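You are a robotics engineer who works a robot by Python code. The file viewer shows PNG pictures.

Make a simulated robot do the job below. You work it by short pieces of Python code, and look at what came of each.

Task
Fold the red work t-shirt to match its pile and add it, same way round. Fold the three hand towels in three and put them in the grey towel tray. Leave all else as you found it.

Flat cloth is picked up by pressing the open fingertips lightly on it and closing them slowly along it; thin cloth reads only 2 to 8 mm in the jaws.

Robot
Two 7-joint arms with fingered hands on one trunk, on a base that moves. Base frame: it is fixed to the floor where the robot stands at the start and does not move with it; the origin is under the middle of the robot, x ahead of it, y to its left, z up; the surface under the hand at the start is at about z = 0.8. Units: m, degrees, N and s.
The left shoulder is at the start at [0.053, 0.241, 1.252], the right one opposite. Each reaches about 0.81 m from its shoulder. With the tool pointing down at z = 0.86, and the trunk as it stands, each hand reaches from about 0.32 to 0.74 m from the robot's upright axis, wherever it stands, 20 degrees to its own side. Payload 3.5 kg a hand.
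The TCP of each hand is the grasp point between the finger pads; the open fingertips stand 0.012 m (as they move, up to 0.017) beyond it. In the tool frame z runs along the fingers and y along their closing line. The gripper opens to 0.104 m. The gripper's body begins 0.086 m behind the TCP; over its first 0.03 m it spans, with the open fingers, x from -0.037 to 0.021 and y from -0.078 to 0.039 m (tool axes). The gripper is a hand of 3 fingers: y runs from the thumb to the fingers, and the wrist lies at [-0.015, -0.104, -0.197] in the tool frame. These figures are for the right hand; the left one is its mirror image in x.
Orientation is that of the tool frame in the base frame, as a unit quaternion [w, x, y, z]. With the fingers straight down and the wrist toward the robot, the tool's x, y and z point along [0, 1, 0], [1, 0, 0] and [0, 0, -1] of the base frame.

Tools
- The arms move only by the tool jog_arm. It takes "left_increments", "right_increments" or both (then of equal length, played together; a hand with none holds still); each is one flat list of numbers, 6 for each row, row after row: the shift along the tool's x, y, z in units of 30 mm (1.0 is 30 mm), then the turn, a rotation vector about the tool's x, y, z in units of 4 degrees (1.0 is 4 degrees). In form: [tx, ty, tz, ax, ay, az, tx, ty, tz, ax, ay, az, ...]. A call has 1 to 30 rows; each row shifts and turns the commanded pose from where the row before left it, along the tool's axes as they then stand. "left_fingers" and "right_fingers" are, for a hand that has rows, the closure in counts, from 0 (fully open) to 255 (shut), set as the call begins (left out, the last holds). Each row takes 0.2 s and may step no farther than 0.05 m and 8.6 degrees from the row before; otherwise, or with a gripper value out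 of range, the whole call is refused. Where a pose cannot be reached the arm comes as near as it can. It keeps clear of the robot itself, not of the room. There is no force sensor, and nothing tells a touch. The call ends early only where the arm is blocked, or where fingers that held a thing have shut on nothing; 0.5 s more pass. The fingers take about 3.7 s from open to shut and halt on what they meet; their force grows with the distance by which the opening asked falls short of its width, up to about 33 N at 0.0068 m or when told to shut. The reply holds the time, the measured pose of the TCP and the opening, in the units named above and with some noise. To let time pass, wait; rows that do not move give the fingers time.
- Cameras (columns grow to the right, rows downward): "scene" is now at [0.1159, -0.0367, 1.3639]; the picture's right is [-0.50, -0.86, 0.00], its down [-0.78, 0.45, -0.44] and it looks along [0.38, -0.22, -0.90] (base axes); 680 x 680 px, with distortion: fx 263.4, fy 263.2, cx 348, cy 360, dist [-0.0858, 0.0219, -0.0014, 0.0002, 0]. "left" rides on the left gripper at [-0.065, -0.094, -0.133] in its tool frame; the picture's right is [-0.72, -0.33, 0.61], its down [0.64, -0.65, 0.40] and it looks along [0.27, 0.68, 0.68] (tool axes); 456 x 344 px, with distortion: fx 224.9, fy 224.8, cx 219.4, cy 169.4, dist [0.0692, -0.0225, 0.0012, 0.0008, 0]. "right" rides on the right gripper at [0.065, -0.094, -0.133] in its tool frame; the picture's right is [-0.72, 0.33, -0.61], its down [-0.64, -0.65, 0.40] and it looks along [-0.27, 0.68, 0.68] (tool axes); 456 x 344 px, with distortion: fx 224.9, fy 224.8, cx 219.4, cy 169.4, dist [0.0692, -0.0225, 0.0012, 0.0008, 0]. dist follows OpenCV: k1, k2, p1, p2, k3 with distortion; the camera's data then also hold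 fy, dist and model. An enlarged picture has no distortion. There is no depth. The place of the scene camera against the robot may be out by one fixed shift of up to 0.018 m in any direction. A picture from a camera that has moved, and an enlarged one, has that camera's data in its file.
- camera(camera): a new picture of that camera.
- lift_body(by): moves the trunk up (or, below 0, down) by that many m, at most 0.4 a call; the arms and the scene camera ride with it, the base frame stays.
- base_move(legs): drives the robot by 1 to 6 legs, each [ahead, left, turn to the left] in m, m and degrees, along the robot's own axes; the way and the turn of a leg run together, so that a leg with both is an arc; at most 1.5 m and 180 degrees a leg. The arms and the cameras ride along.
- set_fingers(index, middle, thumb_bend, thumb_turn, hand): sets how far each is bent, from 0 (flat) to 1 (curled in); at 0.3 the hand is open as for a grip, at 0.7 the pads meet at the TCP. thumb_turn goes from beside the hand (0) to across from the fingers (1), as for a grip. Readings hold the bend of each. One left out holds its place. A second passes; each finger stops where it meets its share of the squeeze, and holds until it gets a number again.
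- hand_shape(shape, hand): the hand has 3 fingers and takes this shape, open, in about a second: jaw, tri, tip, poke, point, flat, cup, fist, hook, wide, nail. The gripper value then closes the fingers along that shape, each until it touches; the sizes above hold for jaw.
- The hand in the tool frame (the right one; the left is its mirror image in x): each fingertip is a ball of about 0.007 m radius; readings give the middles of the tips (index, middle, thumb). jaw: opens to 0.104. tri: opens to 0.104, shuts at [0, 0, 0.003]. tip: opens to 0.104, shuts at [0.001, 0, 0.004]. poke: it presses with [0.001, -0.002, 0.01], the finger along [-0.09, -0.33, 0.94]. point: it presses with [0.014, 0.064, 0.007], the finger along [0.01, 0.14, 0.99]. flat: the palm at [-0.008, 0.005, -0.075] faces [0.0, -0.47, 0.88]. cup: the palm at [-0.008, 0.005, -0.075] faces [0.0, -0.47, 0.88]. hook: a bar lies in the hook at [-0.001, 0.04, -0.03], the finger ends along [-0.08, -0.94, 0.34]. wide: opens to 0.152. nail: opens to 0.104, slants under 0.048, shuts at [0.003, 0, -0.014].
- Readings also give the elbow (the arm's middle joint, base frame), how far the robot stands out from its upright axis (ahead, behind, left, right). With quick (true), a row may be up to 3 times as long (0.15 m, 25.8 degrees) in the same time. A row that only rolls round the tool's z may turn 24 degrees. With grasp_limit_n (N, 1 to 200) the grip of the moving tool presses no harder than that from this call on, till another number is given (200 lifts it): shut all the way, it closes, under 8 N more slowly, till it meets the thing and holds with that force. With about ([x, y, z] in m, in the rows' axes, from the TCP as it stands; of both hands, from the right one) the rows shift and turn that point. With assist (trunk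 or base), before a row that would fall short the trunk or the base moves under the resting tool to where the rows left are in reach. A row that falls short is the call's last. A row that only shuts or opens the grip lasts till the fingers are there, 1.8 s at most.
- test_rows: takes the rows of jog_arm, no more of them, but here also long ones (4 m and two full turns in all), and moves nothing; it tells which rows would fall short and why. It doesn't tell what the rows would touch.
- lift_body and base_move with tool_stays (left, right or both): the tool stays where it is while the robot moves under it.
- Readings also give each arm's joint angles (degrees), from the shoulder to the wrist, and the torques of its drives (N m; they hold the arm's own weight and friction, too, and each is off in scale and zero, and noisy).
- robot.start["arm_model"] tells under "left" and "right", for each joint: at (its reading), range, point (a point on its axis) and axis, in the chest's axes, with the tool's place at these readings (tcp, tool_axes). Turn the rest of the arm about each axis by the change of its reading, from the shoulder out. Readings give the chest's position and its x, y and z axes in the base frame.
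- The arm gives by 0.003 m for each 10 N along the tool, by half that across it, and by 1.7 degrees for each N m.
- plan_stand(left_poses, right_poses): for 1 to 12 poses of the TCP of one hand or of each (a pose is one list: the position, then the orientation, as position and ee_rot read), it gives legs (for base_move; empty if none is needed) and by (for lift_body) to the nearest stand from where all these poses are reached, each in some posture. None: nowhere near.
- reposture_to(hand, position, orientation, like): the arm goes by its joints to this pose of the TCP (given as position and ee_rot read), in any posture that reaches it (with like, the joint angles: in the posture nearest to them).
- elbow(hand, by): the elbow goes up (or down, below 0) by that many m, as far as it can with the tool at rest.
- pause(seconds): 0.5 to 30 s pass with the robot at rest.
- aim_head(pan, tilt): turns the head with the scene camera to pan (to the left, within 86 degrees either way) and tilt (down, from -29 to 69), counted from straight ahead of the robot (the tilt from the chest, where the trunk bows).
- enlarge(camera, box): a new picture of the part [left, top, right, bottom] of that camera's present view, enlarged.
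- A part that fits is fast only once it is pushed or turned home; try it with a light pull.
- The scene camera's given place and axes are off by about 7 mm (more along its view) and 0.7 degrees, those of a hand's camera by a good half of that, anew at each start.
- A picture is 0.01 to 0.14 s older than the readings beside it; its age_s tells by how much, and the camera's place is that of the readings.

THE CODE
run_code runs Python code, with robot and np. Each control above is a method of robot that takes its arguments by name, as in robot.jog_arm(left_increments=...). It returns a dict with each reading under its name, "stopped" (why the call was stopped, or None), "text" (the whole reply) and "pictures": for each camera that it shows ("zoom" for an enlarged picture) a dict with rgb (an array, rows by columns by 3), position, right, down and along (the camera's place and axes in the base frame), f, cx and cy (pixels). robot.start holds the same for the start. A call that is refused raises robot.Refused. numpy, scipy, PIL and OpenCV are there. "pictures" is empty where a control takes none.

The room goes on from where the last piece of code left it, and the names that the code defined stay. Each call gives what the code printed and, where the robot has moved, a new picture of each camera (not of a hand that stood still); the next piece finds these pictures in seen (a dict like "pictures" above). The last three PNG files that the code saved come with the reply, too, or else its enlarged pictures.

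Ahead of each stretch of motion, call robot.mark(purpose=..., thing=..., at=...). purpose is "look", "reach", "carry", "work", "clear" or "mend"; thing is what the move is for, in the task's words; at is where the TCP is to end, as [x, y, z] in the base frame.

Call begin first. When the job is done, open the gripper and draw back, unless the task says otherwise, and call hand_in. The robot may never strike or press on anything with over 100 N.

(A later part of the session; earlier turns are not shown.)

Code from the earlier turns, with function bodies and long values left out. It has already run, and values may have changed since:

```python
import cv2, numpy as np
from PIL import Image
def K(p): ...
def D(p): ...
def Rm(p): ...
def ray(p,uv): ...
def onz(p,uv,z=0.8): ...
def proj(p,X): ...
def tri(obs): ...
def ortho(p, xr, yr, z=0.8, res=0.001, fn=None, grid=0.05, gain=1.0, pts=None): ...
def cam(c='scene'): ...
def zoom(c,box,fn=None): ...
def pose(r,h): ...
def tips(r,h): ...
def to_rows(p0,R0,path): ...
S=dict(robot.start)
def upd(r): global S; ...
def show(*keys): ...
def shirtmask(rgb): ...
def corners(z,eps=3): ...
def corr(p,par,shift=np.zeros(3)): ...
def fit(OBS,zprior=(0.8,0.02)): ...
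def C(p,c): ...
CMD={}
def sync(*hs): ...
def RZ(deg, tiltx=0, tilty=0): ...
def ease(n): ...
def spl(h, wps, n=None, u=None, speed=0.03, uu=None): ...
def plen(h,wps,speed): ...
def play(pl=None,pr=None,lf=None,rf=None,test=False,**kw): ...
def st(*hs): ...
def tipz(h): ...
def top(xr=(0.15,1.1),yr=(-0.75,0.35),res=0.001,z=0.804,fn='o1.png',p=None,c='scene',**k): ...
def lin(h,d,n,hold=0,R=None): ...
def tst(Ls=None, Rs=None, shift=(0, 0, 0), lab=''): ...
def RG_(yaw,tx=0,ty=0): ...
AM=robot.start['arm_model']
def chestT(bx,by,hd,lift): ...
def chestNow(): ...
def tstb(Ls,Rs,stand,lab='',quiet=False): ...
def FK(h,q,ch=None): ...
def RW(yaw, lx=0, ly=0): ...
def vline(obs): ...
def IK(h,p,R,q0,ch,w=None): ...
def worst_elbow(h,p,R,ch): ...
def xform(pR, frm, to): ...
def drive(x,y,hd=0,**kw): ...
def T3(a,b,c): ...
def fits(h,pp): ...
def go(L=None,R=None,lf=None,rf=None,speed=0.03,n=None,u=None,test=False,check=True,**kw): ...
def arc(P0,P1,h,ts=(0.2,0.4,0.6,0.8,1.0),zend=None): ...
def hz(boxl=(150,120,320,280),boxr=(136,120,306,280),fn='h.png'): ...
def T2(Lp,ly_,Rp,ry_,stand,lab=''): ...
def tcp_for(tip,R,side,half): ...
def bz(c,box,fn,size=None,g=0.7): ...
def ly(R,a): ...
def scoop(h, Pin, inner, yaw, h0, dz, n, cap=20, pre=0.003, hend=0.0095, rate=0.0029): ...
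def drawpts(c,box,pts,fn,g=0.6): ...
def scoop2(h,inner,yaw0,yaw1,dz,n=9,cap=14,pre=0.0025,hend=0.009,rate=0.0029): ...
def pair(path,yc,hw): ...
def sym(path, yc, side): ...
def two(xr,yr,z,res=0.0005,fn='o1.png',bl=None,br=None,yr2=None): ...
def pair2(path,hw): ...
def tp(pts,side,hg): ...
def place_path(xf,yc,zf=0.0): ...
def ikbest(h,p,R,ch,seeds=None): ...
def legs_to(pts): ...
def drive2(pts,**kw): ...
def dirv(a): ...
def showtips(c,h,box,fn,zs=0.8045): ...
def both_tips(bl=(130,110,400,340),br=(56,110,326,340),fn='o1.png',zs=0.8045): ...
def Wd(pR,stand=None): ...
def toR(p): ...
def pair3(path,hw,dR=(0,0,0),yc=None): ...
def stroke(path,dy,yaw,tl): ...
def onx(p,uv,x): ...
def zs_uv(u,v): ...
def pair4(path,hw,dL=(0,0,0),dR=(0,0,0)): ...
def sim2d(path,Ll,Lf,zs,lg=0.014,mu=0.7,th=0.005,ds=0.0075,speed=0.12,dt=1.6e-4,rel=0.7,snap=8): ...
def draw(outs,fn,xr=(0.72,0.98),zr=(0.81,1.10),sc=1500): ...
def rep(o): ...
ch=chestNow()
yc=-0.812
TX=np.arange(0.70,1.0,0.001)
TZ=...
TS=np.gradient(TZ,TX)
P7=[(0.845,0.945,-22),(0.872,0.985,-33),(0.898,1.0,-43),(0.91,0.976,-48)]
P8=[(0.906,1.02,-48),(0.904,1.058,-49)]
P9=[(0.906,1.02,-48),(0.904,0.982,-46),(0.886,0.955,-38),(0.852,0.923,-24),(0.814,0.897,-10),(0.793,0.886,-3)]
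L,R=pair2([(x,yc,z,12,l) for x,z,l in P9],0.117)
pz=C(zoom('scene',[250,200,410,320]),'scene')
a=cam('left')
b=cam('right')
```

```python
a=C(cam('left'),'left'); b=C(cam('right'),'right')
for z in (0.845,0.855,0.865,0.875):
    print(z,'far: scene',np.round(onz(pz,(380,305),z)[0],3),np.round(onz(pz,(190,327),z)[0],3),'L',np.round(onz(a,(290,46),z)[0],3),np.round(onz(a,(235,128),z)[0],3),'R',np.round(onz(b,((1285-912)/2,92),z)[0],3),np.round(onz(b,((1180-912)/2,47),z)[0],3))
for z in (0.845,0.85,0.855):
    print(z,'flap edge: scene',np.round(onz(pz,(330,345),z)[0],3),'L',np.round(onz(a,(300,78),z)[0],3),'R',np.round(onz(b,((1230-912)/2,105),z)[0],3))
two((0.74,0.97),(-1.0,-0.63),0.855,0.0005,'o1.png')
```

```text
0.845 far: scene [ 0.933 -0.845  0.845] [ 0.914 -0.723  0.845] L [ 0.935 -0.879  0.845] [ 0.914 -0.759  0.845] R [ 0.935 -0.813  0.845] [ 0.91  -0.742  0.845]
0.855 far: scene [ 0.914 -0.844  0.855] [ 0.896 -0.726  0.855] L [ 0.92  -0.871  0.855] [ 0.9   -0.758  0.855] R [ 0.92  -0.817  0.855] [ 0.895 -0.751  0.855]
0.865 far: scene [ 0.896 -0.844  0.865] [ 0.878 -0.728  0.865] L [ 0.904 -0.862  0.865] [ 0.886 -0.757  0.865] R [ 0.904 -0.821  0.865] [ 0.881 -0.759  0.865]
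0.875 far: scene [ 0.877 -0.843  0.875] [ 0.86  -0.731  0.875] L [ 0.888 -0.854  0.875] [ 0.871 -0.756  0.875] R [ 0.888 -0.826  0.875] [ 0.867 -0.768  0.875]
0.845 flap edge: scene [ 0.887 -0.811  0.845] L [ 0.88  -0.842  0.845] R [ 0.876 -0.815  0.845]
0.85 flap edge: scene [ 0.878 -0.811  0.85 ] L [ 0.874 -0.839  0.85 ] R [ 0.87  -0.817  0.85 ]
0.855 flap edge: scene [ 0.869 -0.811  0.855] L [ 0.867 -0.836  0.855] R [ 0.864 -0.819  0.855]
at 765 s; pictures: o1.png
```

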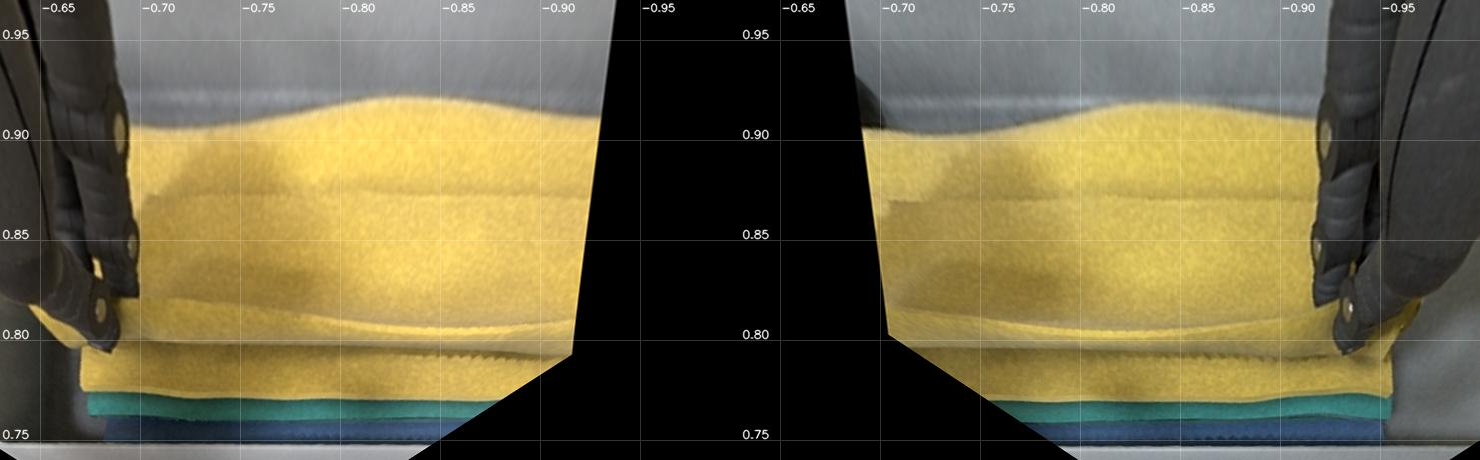

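```python
print([ (np.round(r_,0)) for r_ in AM['right']['range']])
for lift in (-0.175,-0.09,0.0):
    stand=(0.04,-0.36,0,lift); print('lift',lift)
    for tilt in (8,14,20):
        res=[]
        for x in (0.54,0.58,0.62,0.66,0.70,0.74):
            Lx=[((x,-0.36+0.115,0.814),RG_(-12,tilt))]; Rx=[((x,-0.36-0.115,0.814),RG_(12,tilt))]
            res.append((x,tstb(Lx,Rx,stand,quiet=True)))
        print('  tilt',tilt,res)
```

```text
[array([-66., 170.]), array([-23., 147.]), array([-147.,  147.]), array([  2., 144.]), array([-164.,  164.]), array([-115.,  115.]), array([-172.,  172.])]
lift -0.175
  tilt 8 [(0.54, True), (0.58, True), (0.62, True), (0.66, True), (0.7, True), (0.74, True)]
  tilt 14 [(0.54, True), (0.58, True), (0.62, True), (0.66, True), (0.7, True), (0.74, True)]
  tilt 20 [(0.54, True), (0.58, True), (0.62, True), (0.66, True), (0.7, True), (0.74, True)]
lift -0.09
  tilt 8 [(0.54, True), (0.58, True), (0.62, True), (0.66, True), (0.7, True), (0.74, True)]
  tilt 14 [(0.54, True), (0.58, True), (0.62, True), (0.66, True), (0.7, True), (0.74, False)]
  tilt 20 [(0.54, True), (0.58, True), (0.62, True), (0.66, True), (0.7, True), (0.74, False)]
lift 0.0
  tilt 8 [(0.54, True), (0.58, True), (0.62, True), (0.66, True), (0.7, True), (0.74, False)]
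  tilt 14 [(0.54, True), (0.58, True), (0.62, True), (0.66, True), (0.7, False), (0.74, False)]
  tilt 20 [(0.54, True), (0.58, True), (0.62, True), (0.66, True), (0.7, False), (0.74, False)]
at 765 s; pictures: scene
```

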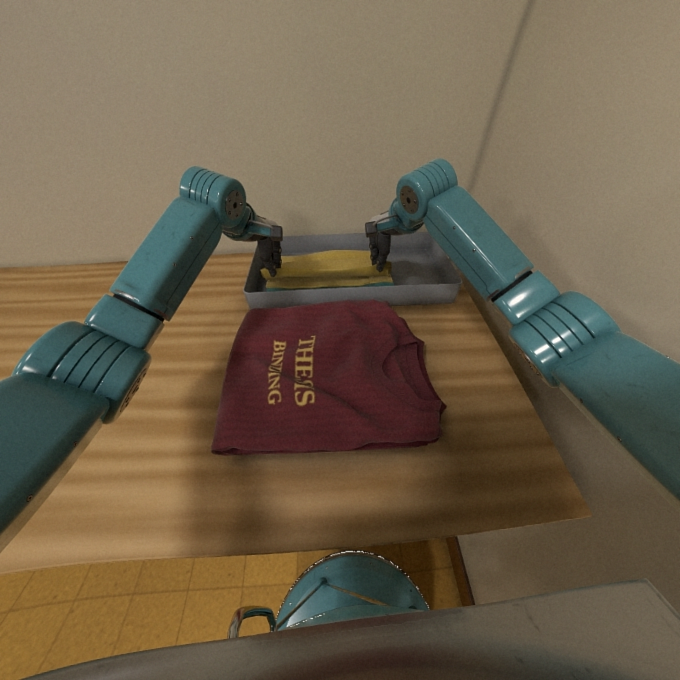

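```python
stand=(0.04,-0.36,0,-0.175)
for z in (1.145,1.05,0.95):
  for ln in (-10,5,18):
    print(z,ln,[(x,tstb(*pair2([(0.7,-0.36,z,12,-10),(x,-0.36,z,12,ln)],0.117),stand,quiet=True)) for x in (0.41,0.45,0.49,0.53)])
```

```text
1.145 -10 [(0.41, False), (0.45, True), (0.49, True), (0.53, True)]
1.145 5 [(0.41, True), (0.45, True), (0.49, True), (0.53, True)]
1.145 18 [(0.41, True), (0.45, True), (0.49, True), (0.53, True)]
1.05 -10 [(0.41, False), (0.45, True), (0.49, True), (0.53, True)]
1.05 5 [(0.41, True), (0.45, True), (0.49, True), (0.53, True)]
1.05 18 [(0.41, True), (0.45, True), (0.49, True), (0.53, True)]
0.95 -10 [(0.41, False), (0.45, False), (0.49, False), (0.53, True)]
0.95 5 [(0.41, False), (0.45, True), (0.49, True), (0.53, True)]
0.95 18 [(0.41, True), (0.45, True), (0.49, True), (0.53, True)]
at 765 s; pictures: scene
```

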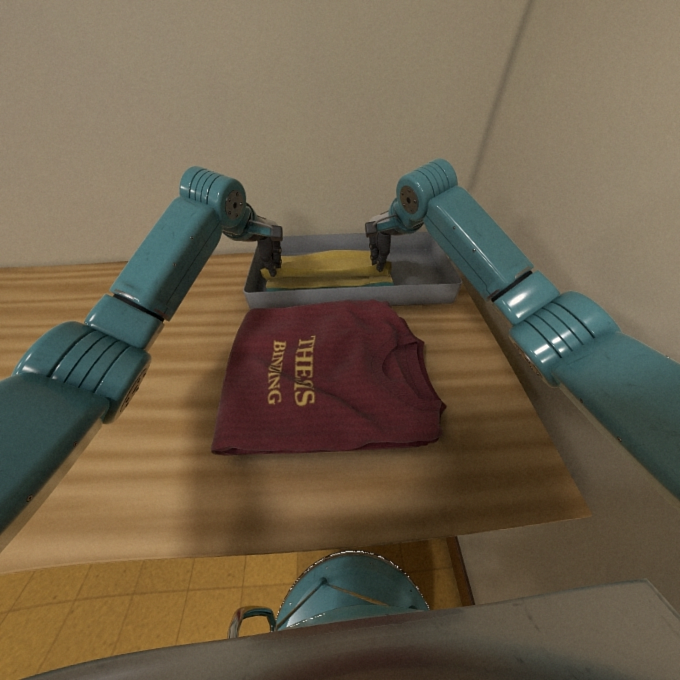

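```python
P=[(0.83,0.945,-16),(0.865,1.03,-33),(0.84,1.13,-32),(0.805,1.22,-28)]
L,R=pair2([(x,yc,z,12,l) for x,z,l in P],0.117)
print([round(worst_elbow('right',w[0],w[1],ch)[0],3) for w in R])
robot.mark(purpose='mend',thing='yellow hand towel',at=[0.70,-0.22,0.83])
go(L,R,n=15); st()
pz=C(zoom('scene',[225,205,475,330]),'scene'); Image.fromarray(np.clip(pz['rgb']*1.4,0,255).astype(np.uint8)).save('o1.png')
```

```text
[np.float64(-1.134), np.float64(-1.136), np.float64(-1.136), np.float64(-1.116)]
TEST: every row is in reach
["left joints allow a turn about the tool's z of: [30.0, -50.0]", "right joints allow a turn about the tool's z of: [50.0, -40.0]"]
left pos [ 0.8053 -0.6956  1.2193] err mm [ 0.3 -0.6 -0.7] rot err [-0.1  0.1 -0.1] w 0.0 bend [0.7, 0.7, 0.67, 1.0]
   tips [[0.8085, -0.7019, 1.2171], [0.8123, -0.6842, 1.2172], [0.7963, -0.6932, 1.2105]]
   q [113.6, 5.1, -34.9, 52.4, 30.0, -76.0, 12.4] tau [11.26, -0.25, 2.75, 3.26, -0.33, 0.62, 0.14]
right pos [ 0.8053 -0.9293  1.2188] err mm [ 0.3 -0.3 -1.2] rot err [-0.1  0.1  0. ] w 0.0 bend [0.68, 0.7, 0.7, 1.0]
   tips [[0.8104, -0.9212, 1.2158], [0.8139, -0.9401, 1.2158], [0.7982, -0.9314, 1.2109]]
   q [113.4, 7.0, -37.1, 55.0, 30.8, -77.2, 14.9] tau [13.66, 0.37, 3.32, 2.95, -0.29, 0.78, -0.04]
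at 769 s; pictures: scene, right, left, o1.png
```

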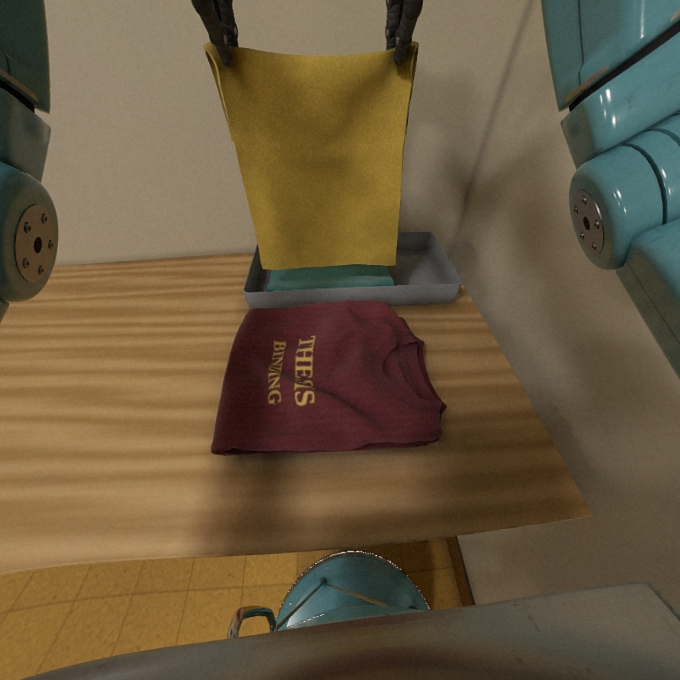

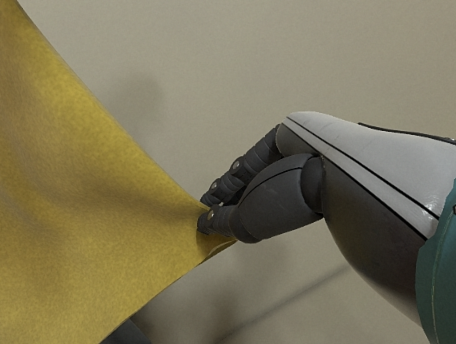

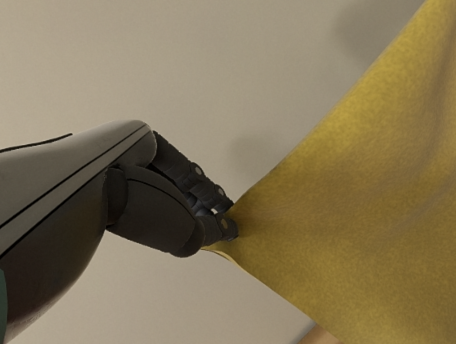

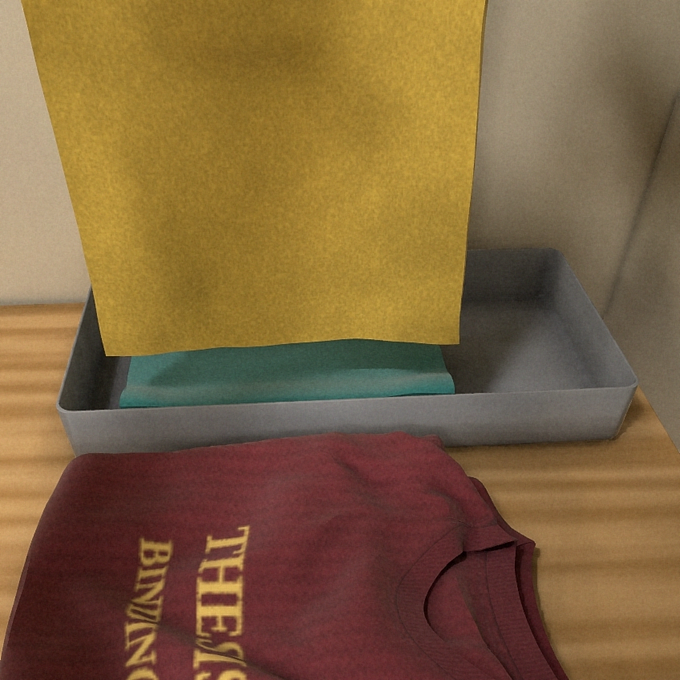

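```python
drive2([(0.04,-0.22,0)]); print(S['stopped']); st()
yc=float((CMD['left'][0][1]+CMD['right'][0][1])/2); print(yc)
Q=[(0.70,1.18,-20),(0.60,1.125,-10),(0.525,1.06,-3),(0.505,1.025,0),(0.525,0.995,0),(0.575,0.955,-2),(0.625,0.91,-3),(0.675,0.865,-3),(0.712,0.835,0)]
L,R=pair2([(x,yc,z,12,l) for x,z,l in Q],0.117)
go(L,R,test=True)
TX0,TZ0,TS0=TX,TZ,TS
def simflat(p_,**k):
    return sim2d(p_,0.327,0.112,0.80,th=0.004,**k)
outs=[simflat([(0.80,1.215)]+[(x,z-0.005) for x,z,l in Q],speed=0.13,snap=14,lg=lg) for lg in (0.012,0.016)]
for o in outs: rep(o)
draw(outs,'o2.png',xr=(0.42,0.80),zr=(0.79,1.1))
```

```text
stand [0.0438, -0.2219, -0.7]
None
left pos [ 0.8065 -0.1172  1.219 ] err mm [0. 0. 0.] rot err [0. 0. 0.] w 0.0 bend [0.7, 0.7, 0.67, 1.0]
   tips [[0.8095, -0.1236, 1.2168], [0.8138, -0.106, 1.2169], [0.798, -0.1156, 1.2108]]
   q [113.5, 5.2, -35.0, 52.5, 30.0, -76.1, 12.5] tau [11.49, -0.43, 2.66, 2.8, -0.2, 0.65, 0.08]
right pos [ 0.7996 -0.3507  1.2194] err mm [0. 0. 0.] rot err [0. 0. 0.] w 0.0 bend [0.68, 0.7, 0.7, 1.0]
   tips [[0.805, -0.3427, 1.2164], [0.8079, -0.3618, 1.2164], [0.7925, -0.3526, 1.2115]]
   q [113.5, 6.9, -37.1, 54.8, 30.8, -77.1, 14.8] tau [13.04, 0.68, 3.19, 3.0, -0.36, 0.68, 0.03]
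-0.23395
TEST: every row is in reach
tail 0.635 turns [(16, np.float64(0.517)), (44, np.float64(0.718))] end 0.614 top 0.813 N 60
tail 0.635 turns [(16, np.float64(0.518)), (45, np.float64(0.717))] end 0.614 top 0.816 N 60
at 775 s; pictures: scene, right, left, o2.png
```

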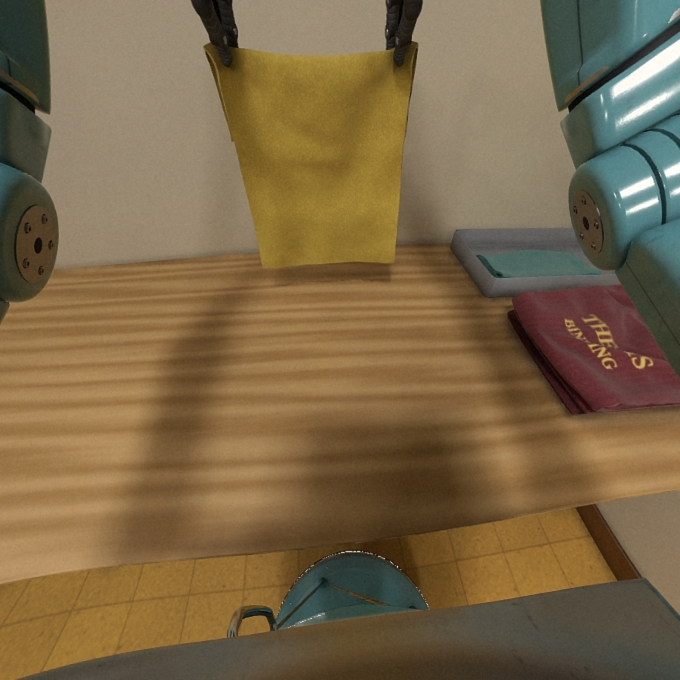

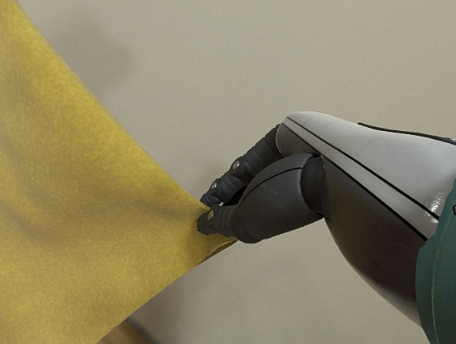

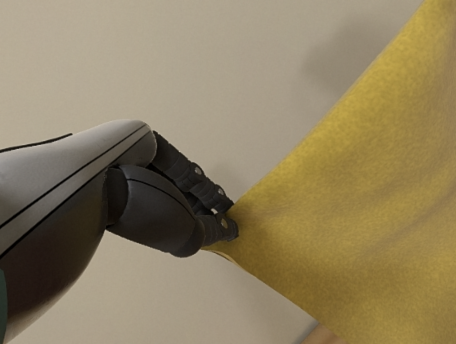

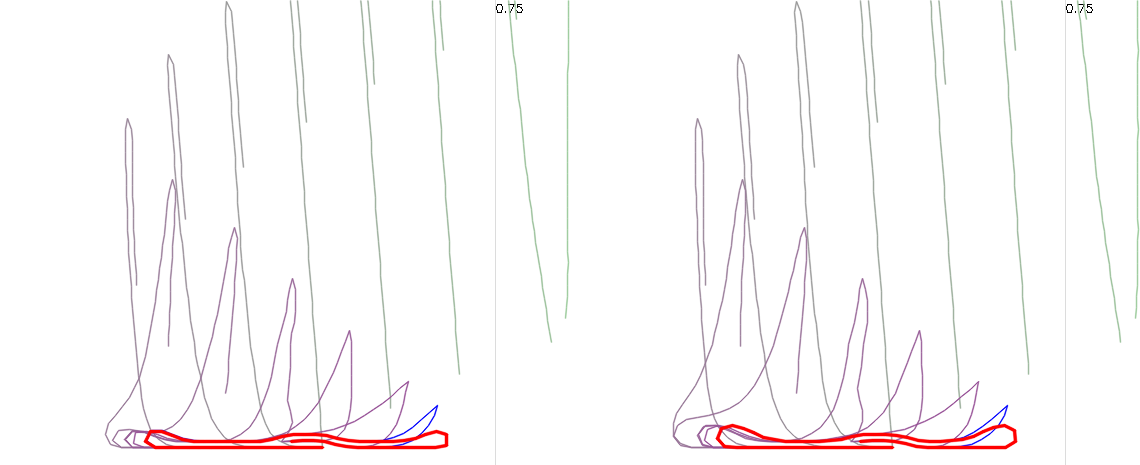

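```python
yc=-0.218
L,R=pair2([(x,yc,z,12,l) for x,z,l in Q[:7]],0.117)
go(L,R,n=23); print(S['right_elbow'],S['left_elbow'])
L,R=pair2([(x,yc,z,12,l) for x,z,l in Q[7:]],0.117)
go(L,R,n=6); st(); print(S['right_elbow'],S['left_elbow'])
p=cam('scene'); top((0.42,0.85),(-0.45,0.0),0.0005,0.808,'o1.png',p)
a=cam('left'); b=cam('right'); Image.fromarray(np.hstack([a['rgb'],b['rgb']])).resize((1824,688)).save('o3.png')
```

```text
TEST: every row is in reach
["left joints allow a turn about the tool's z of: [190.0, -150.0]", "right joints allow a turn about the tool's z of: [140.0, -150.0]"]
[0.404, -0.625, 1.044] [0.406, 0.191, 1.047]
TEST: every row is in reach
["left joints allow a turn about the tool's z of: [80.0, -100.0]", "right joints allow a turn about the tool's z of: [90.0, -80.0]"]
left pos [ 0.7116 -0.1006  0.8349] err mm [-0.4  0.4 -0.1] rot err [ 0.  -0.2  0.1] w 0.0 bend [0.7, 0.71, 0.67, 1.0]
   tips [[0.7134, -0.1069, 0.8315], [0.7168, -0.0893, 0.8297], [0.6989, -0.0977, 0.8316]]
   q [90.4, 31.4, -77.5, 87.2, 50.4, -66.5, 47.6] tau [10.11, 0.66, 5.41, 1.36, -0.38, 0.23, 0.11]
right pos [ 0.7113 -0.3351  0.8349] err mm [-0.7 -0.1 -0.1] rot err [-0.2  0.1 -0. ] w 0.0 bend [0.69, 0.7, 0.7, 1.0]
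   tips [[0.714, -0.3291, 0.829], [0.7174, -0.3464, 0.8293], [0.7, -0.3375, 0.8306]]
   q [90.1, 28.0, -77.0, 84.9, 49.7, -66.7, 46.7] tau [12.06, 0.6, 7.11, 1.38, -0.33, 0.13, -0.11]
[0.421, -0.582, 1.012] [0.425, 0.149, 1.014]
at 783 s; pictures: scene, right, left, o1.png, o3.png
```

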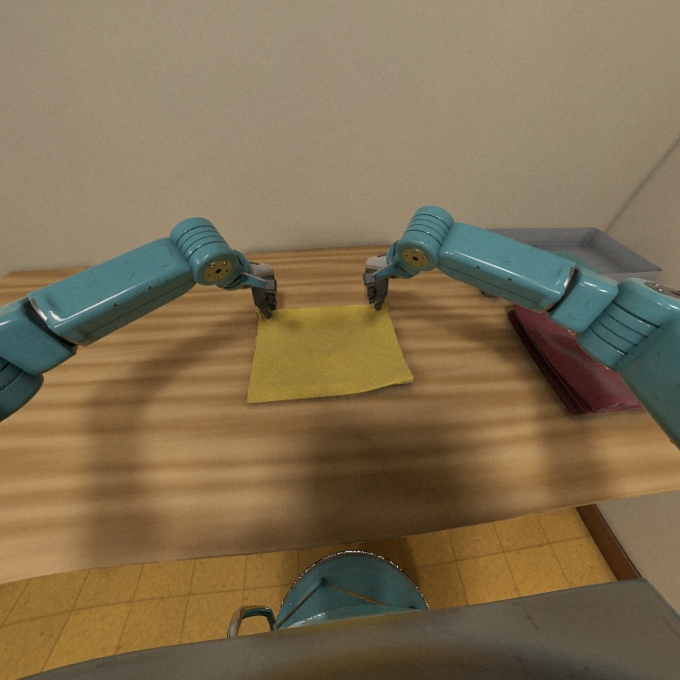

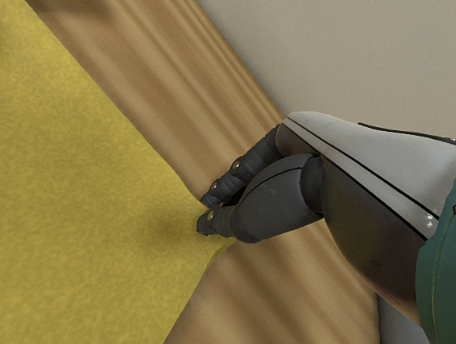

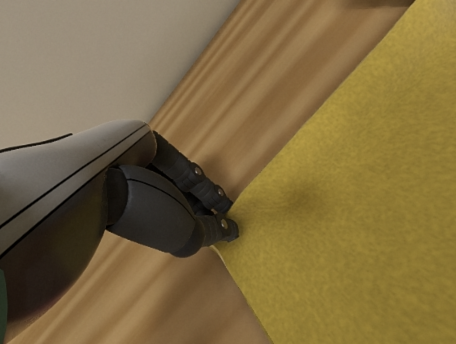

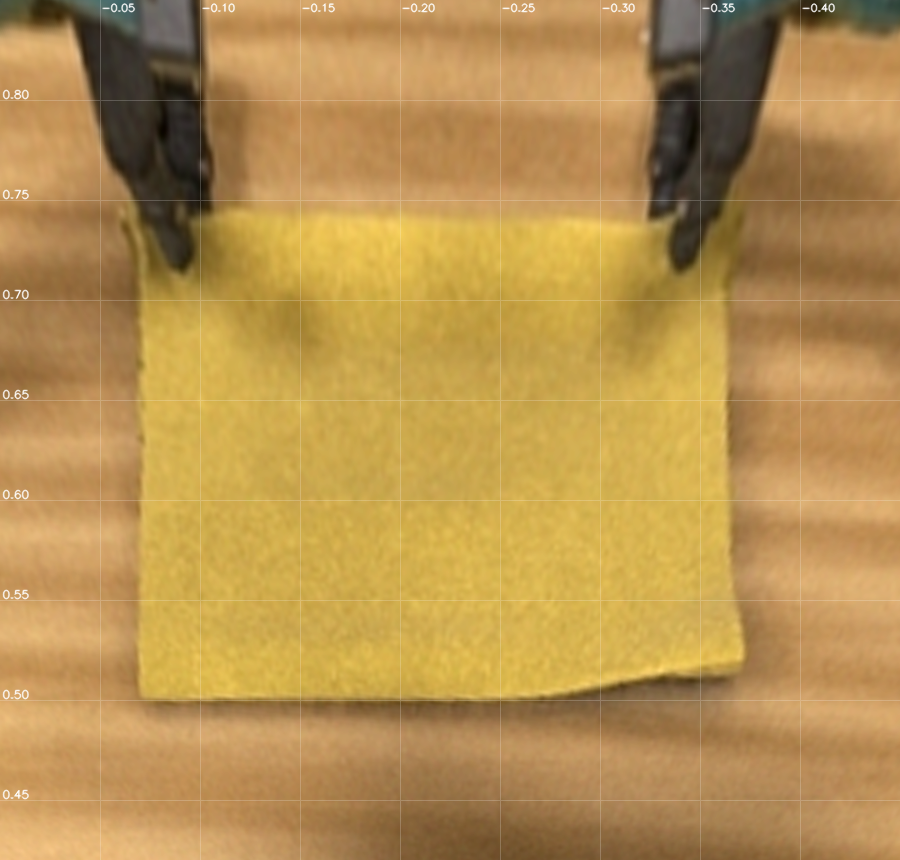

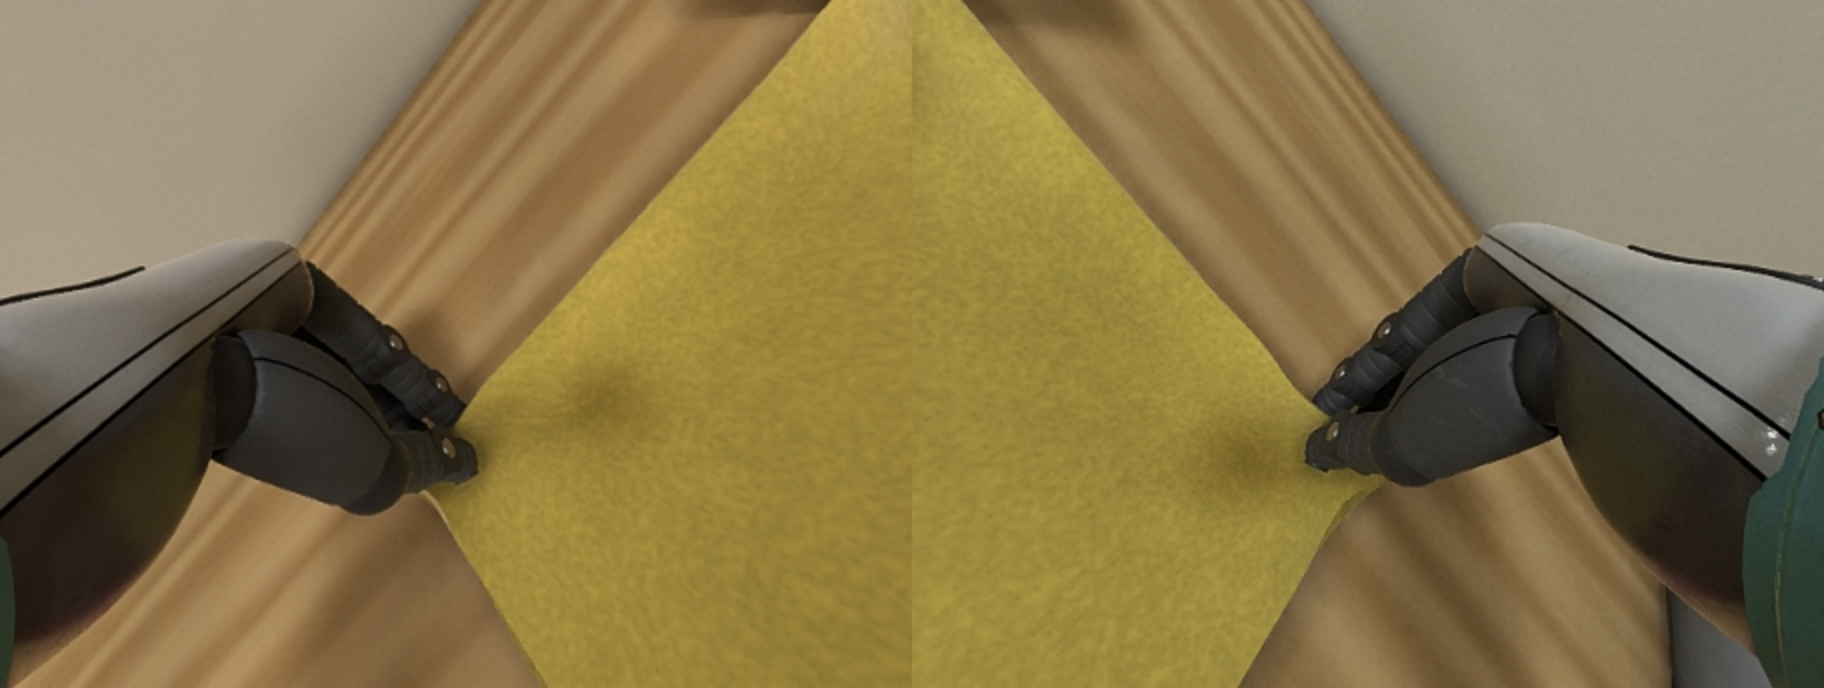

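```python
play(lin('left',(0.0,0,0.002),6,hold=3,R=RG_(-12,7)),lin('right',(0.0,0,0.002),6,hold=3,R=RG_(12,7)),lf=116,rf=116)
st()
two((0.62,0.80),(-0.22,-0.02),0.808,0.0004,'o1.png',yr2=(-0.42,-0.22))
a=cam('left'); b=cam('right'); Image.fromarray(np.hstack([a['rgb'],b['rgb']])).resize((1824,688)).save('o3.png')
```

```text
["left joints allow a turn about the tool's z of: [70.0, -80.0]", "right joints allow a turn about the tool's z of: [80.0, -60.0]"]
left pos [ 0.7122 -0.1008  0.8366] err mm [ 0.2  0.2 -0.4] rot err [-0.1 -0.2  0.1] w 0.0563 bend [0.48, 0.48, 0.5, 1.0]
   tips [[0.7444, -0.1129, 0.8296], [0.7489, -0.0972, 0.83], [0.6771, -0.0938, 0.8368]]
   q [92.5, 27.5, -76.8, 79.4, 57.8, -70.8, 41.5] tau [10.84, -0.56, 5.63, 1.56, -0.09, 0.37, 0.1]
right pos [ 0.7117 -0.3349  0.8369] err mm [-0.3  0.1 -0.1] rot err [0.  0.3 0. ] w 0.0565 bend [0.48, 0.48, 0.49, 1.0]
   tips [[0.7444, -0.3226, 0.8293], [0.7482, -0.3381, 0.8291], [0.6757, -0.3419, 0.8376]]
   q [92.3, 24.0, -76.1, 76.6, 57.5, -71.0, 40.1] tau [12.06, 0.58, 6.53, 1.85, -0.19, 0.39, 0.0]
at 785 s; pictures: scene, right, left, o1.png, o3.png
```

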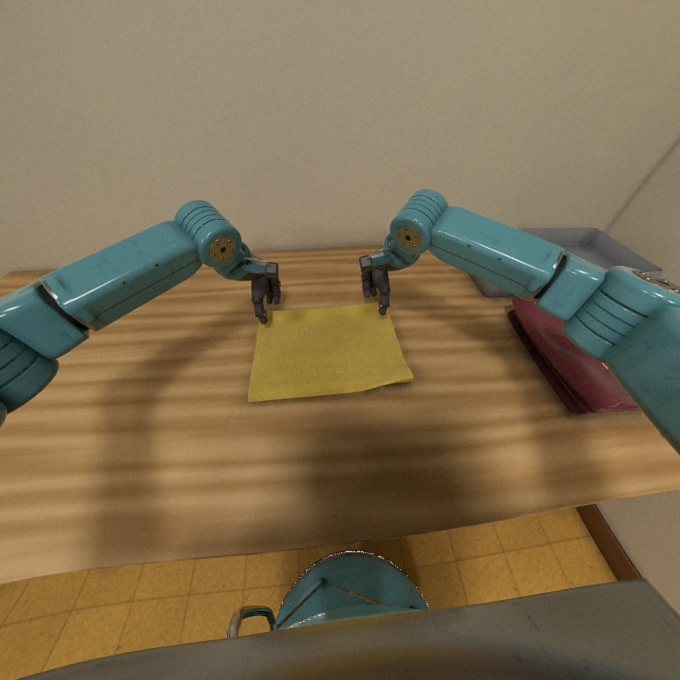

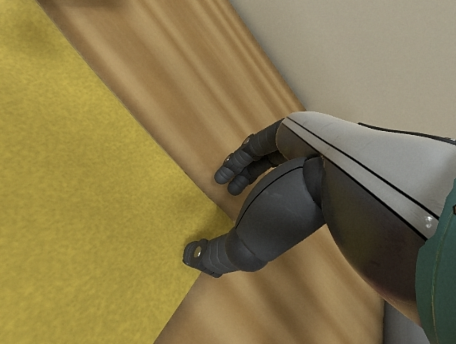

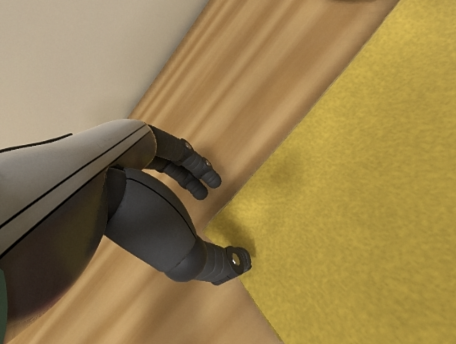

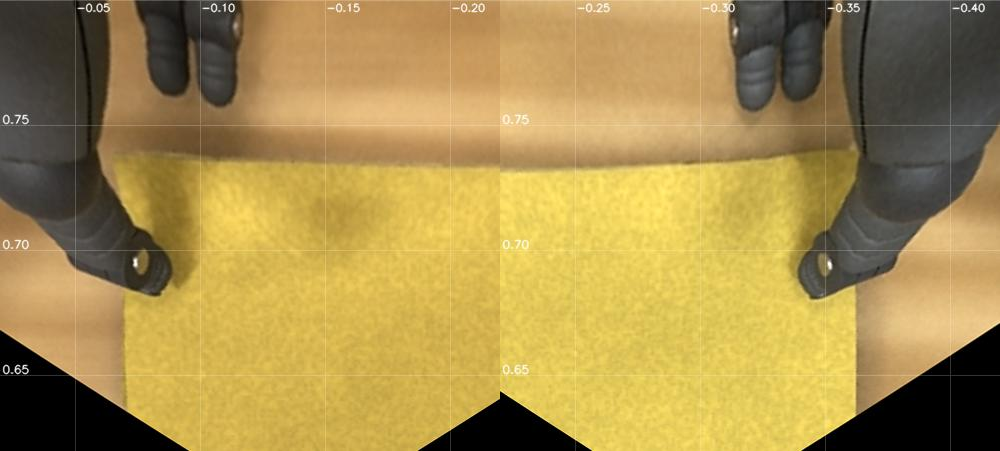

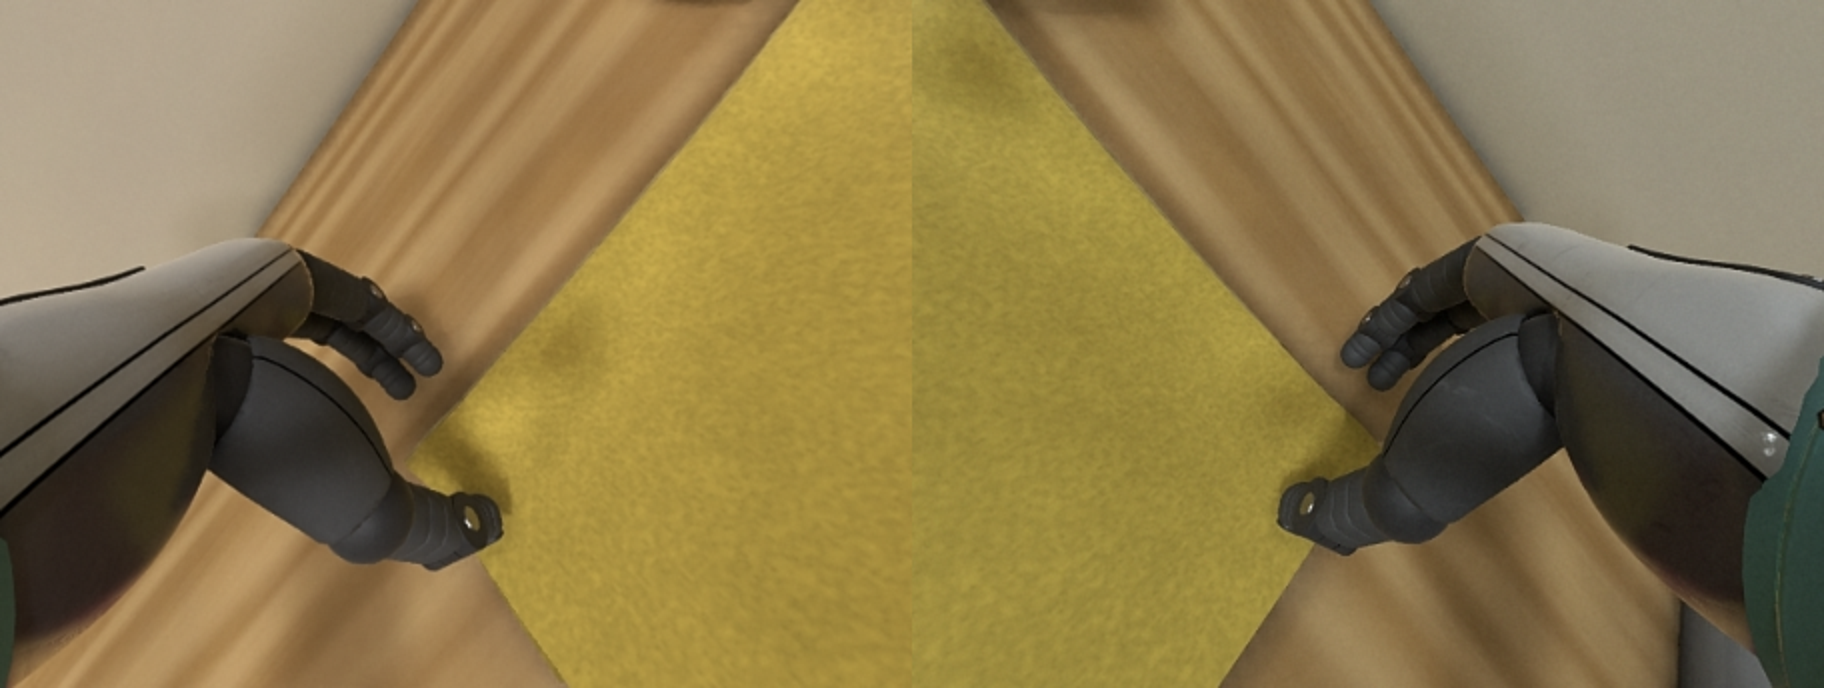

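```python
hg=0.0355
L=tp([(0.680,-0.099,0.826,-12,8),(0.680,-0.100,0.8152,-12,8.5)],'t',hg)
R=tp([(0.680,-0.332,0.826,12,8),(0.680,-0.330,0.8152,12,8.5)],'t',hg)
robot.mark(purpose='mend',thing='yellow hand towel',at=[0.69,-0.215,0.815])
go(L,R,n=4); st()
a=cam('left'); b=cam('right'); Image.fromarray(np.hstack([a['rgb'],b['rgb']])).resize((1824,688)).save('o3.png')
pl=scoop2('left','t',-12,-12,0.010,n=13,cap=20,pre=0.003,hend=0.0105); pr=scoop2('right','t',12,12,0.010,n=13,cap=20,pre=0.003,hend=0.0105)
print(np.round([w[0] for w in pl],4)); play(pl,pr,test=True)
```

```text
TEST: every row is in reach
["left joints allow a turn about the tool's z of: [60.0, -80.0]", "right joints allow a turn about the tool's z of: [70.0, -60.0]"]
left pos [ 0.7153 -0.1072  0.8161] err mm [0.4 0.2 1.8] rot err [-0.  -0.2  0. ] w 0.0563 bend [0.49, 0.48, 0.5, 1.0]
   tips [[0.7473, -0.1193, 0.8082], [0.7512, -0.1034, 0.8074], [0.679, -0.0999, 0.8175]]
   q [91.0, 24.9, -77.3, 75.1, 57.7, -69.7, 40.1] tau [9.26, -0.83, 4.53, 1.83, 0.17, 0.28, 0.12]
right pos [ 0.7146 -0.3228  0.816 ] err mm [-0.3 -0.2  1.7] rot err [-0.2  0.2 -0. ] w 0.0565 bend [0.48, 0.48, 0.49, 1.0]
   tips [[0.7471, -0.3105, 0.8076], [0.7509, -0.326, 0.8074], [0.6786, -0.3299, 0.8176]]
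   q [90.9, 20.6, -76.8, 72.1, 56.8, -69.7, 39.3] tau [10.81, 0.22, 5.17, 2.16, -0.05, 0.24, 0.0]
[[ 0.7115 -0.1068  0.8138]
 [ 0.7087 -0.1062  0.8138]
 [ 0.7058 -0.1056  0.8137]
 [ 0.703  -0.105   0.8136]
 [ 0.7002 -0.1044  0.8135]
 [ 0.6974 -0.1038  0.8134]
 [ 0.6946 -0.1032  0.8132]
 [ 0.6919 -0.1026  0.8138]
 [ 0.6899 -0.1022  0.8145]
 [ 0.6899 -0.1022  0.8145]
 [ 0.6899 -0.1022  0.8145]
 [ 0.6899 -0.1022  0.8145]
 [ 0.6899 -0.1022  0.8145]]
TEST: every row is in reach
at 786 s; pictures: scene, right, left, o3.png
```

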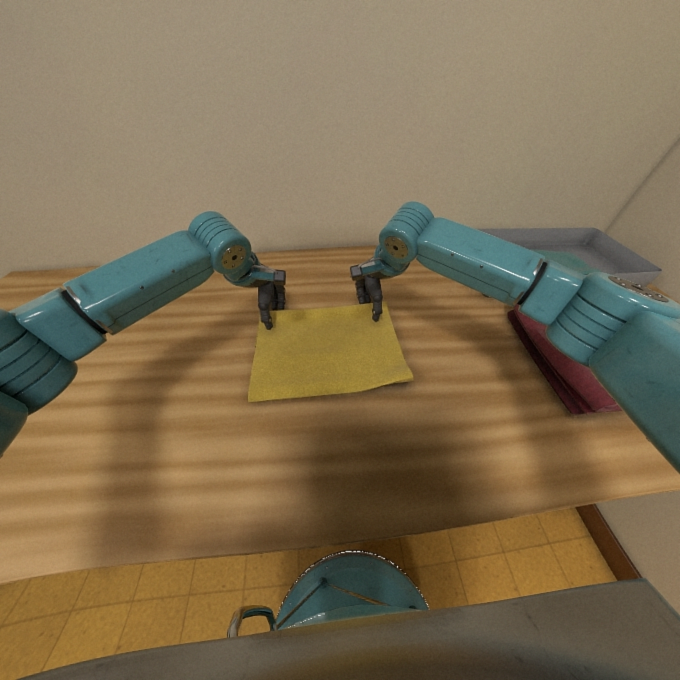

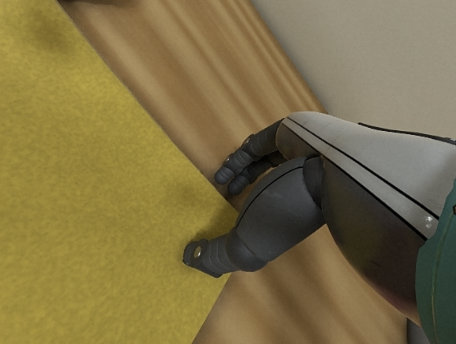

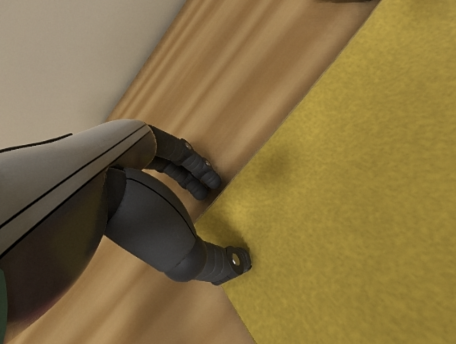

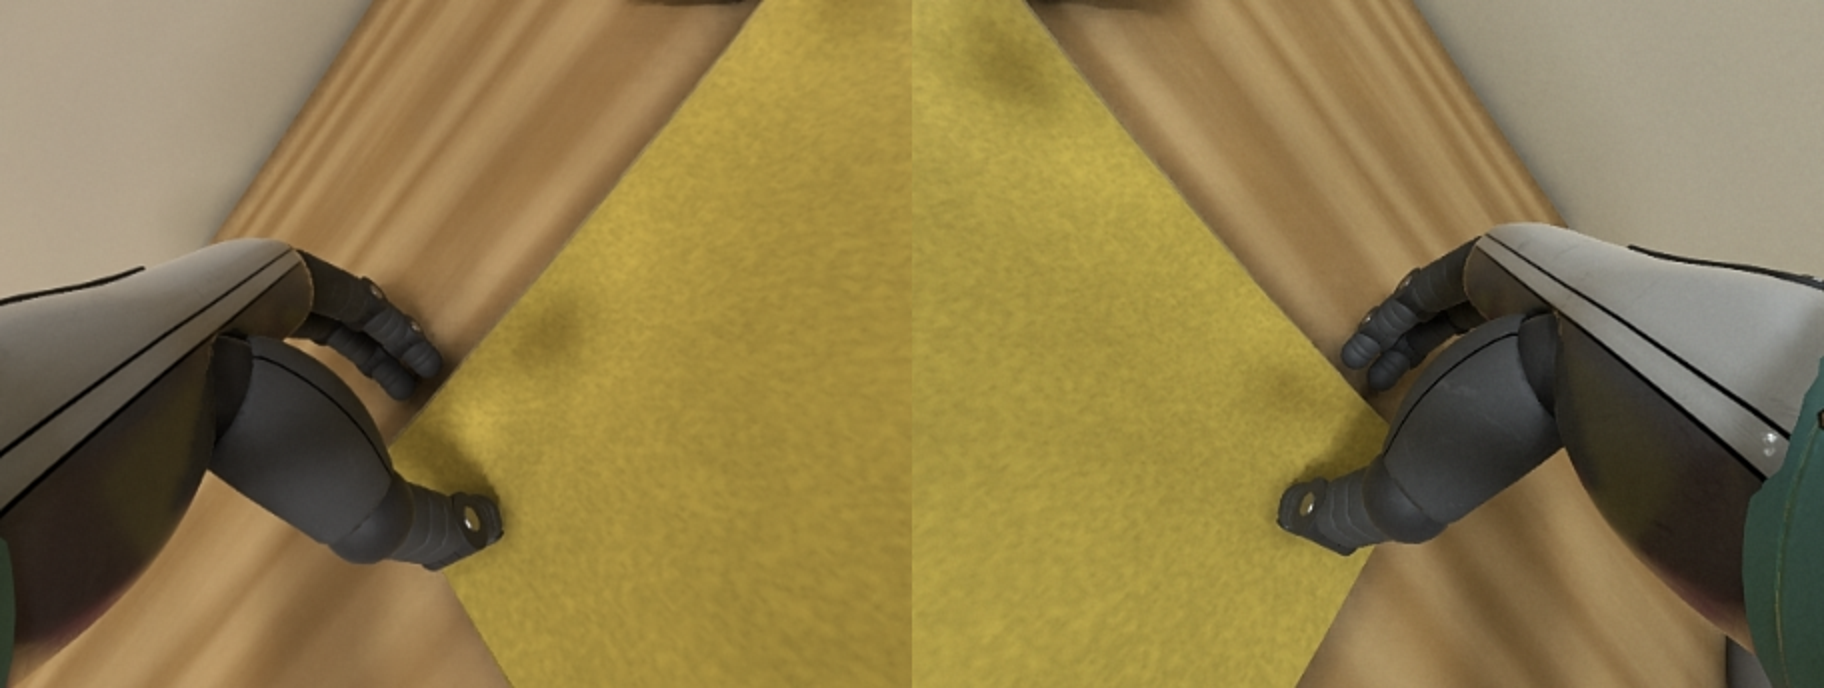

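```python
pl=scoop2('left','t',-12,-12,0.0085,n=13,cap=18,pre=0.0035,hend=0.0105); pr=scoop2('right','t',12,12,0.0085,n=13,cap=18,pre=0.0035,hend=0.0105)
play(pl,pr,lf=255,rf=255); st()
a=cam('left'); b=cam('right'); Image.fromarray(np.hstack([a['rgb'],b['rgb']])).resize((1824,688)).save('o3.png')
```

```text
["left joints allow a turn about the tool's z of: [60.0, -70.0]", "right joints allow a turn about the tool's z of: [70.0, -60.0]"]
left pos [ 0.6899 -0.1021  0.8146] err mm [0.1 0.1 0.2] rot err [ 0.  -0.1  0.1] w 0.0 bend [0.7, 0.71, 0.67, 1.0]
   tips [[0.6894, -0.1093, 0.8104], [0.6922, -0.0905, 0.8091], [0.6758, -0.1003, 0.8143]]
   q [92.8, 23.3, -78.1, 71.7, 65.6, -76.7, 36.7] tau [10.77, -0.24, 4.49, 0.91, -0.23, -0.05, -0.03]
right pos [ 0.6892 -0.3273  0.8152] err mm [-0.2  0.3  0.8] rot err [0.2 0.1 0.2] w 0.0 bend [0.7, 0.71, 0.7, 1.0]
   tips [[0.691, -0.3206, 0.8102], [0.692, -0.3363, 0.8093], [0.6774, -0.3288, 0.8139]]
   q [92.8, 18.7, -77.4, 68.0, 64.6, -77.2, 36.0] tau [12.41, 0.75, 5.02, 0.85, -0.32, -0.18, -0.13]
at 790 s; pictures: scene, right, left, o3.png
```

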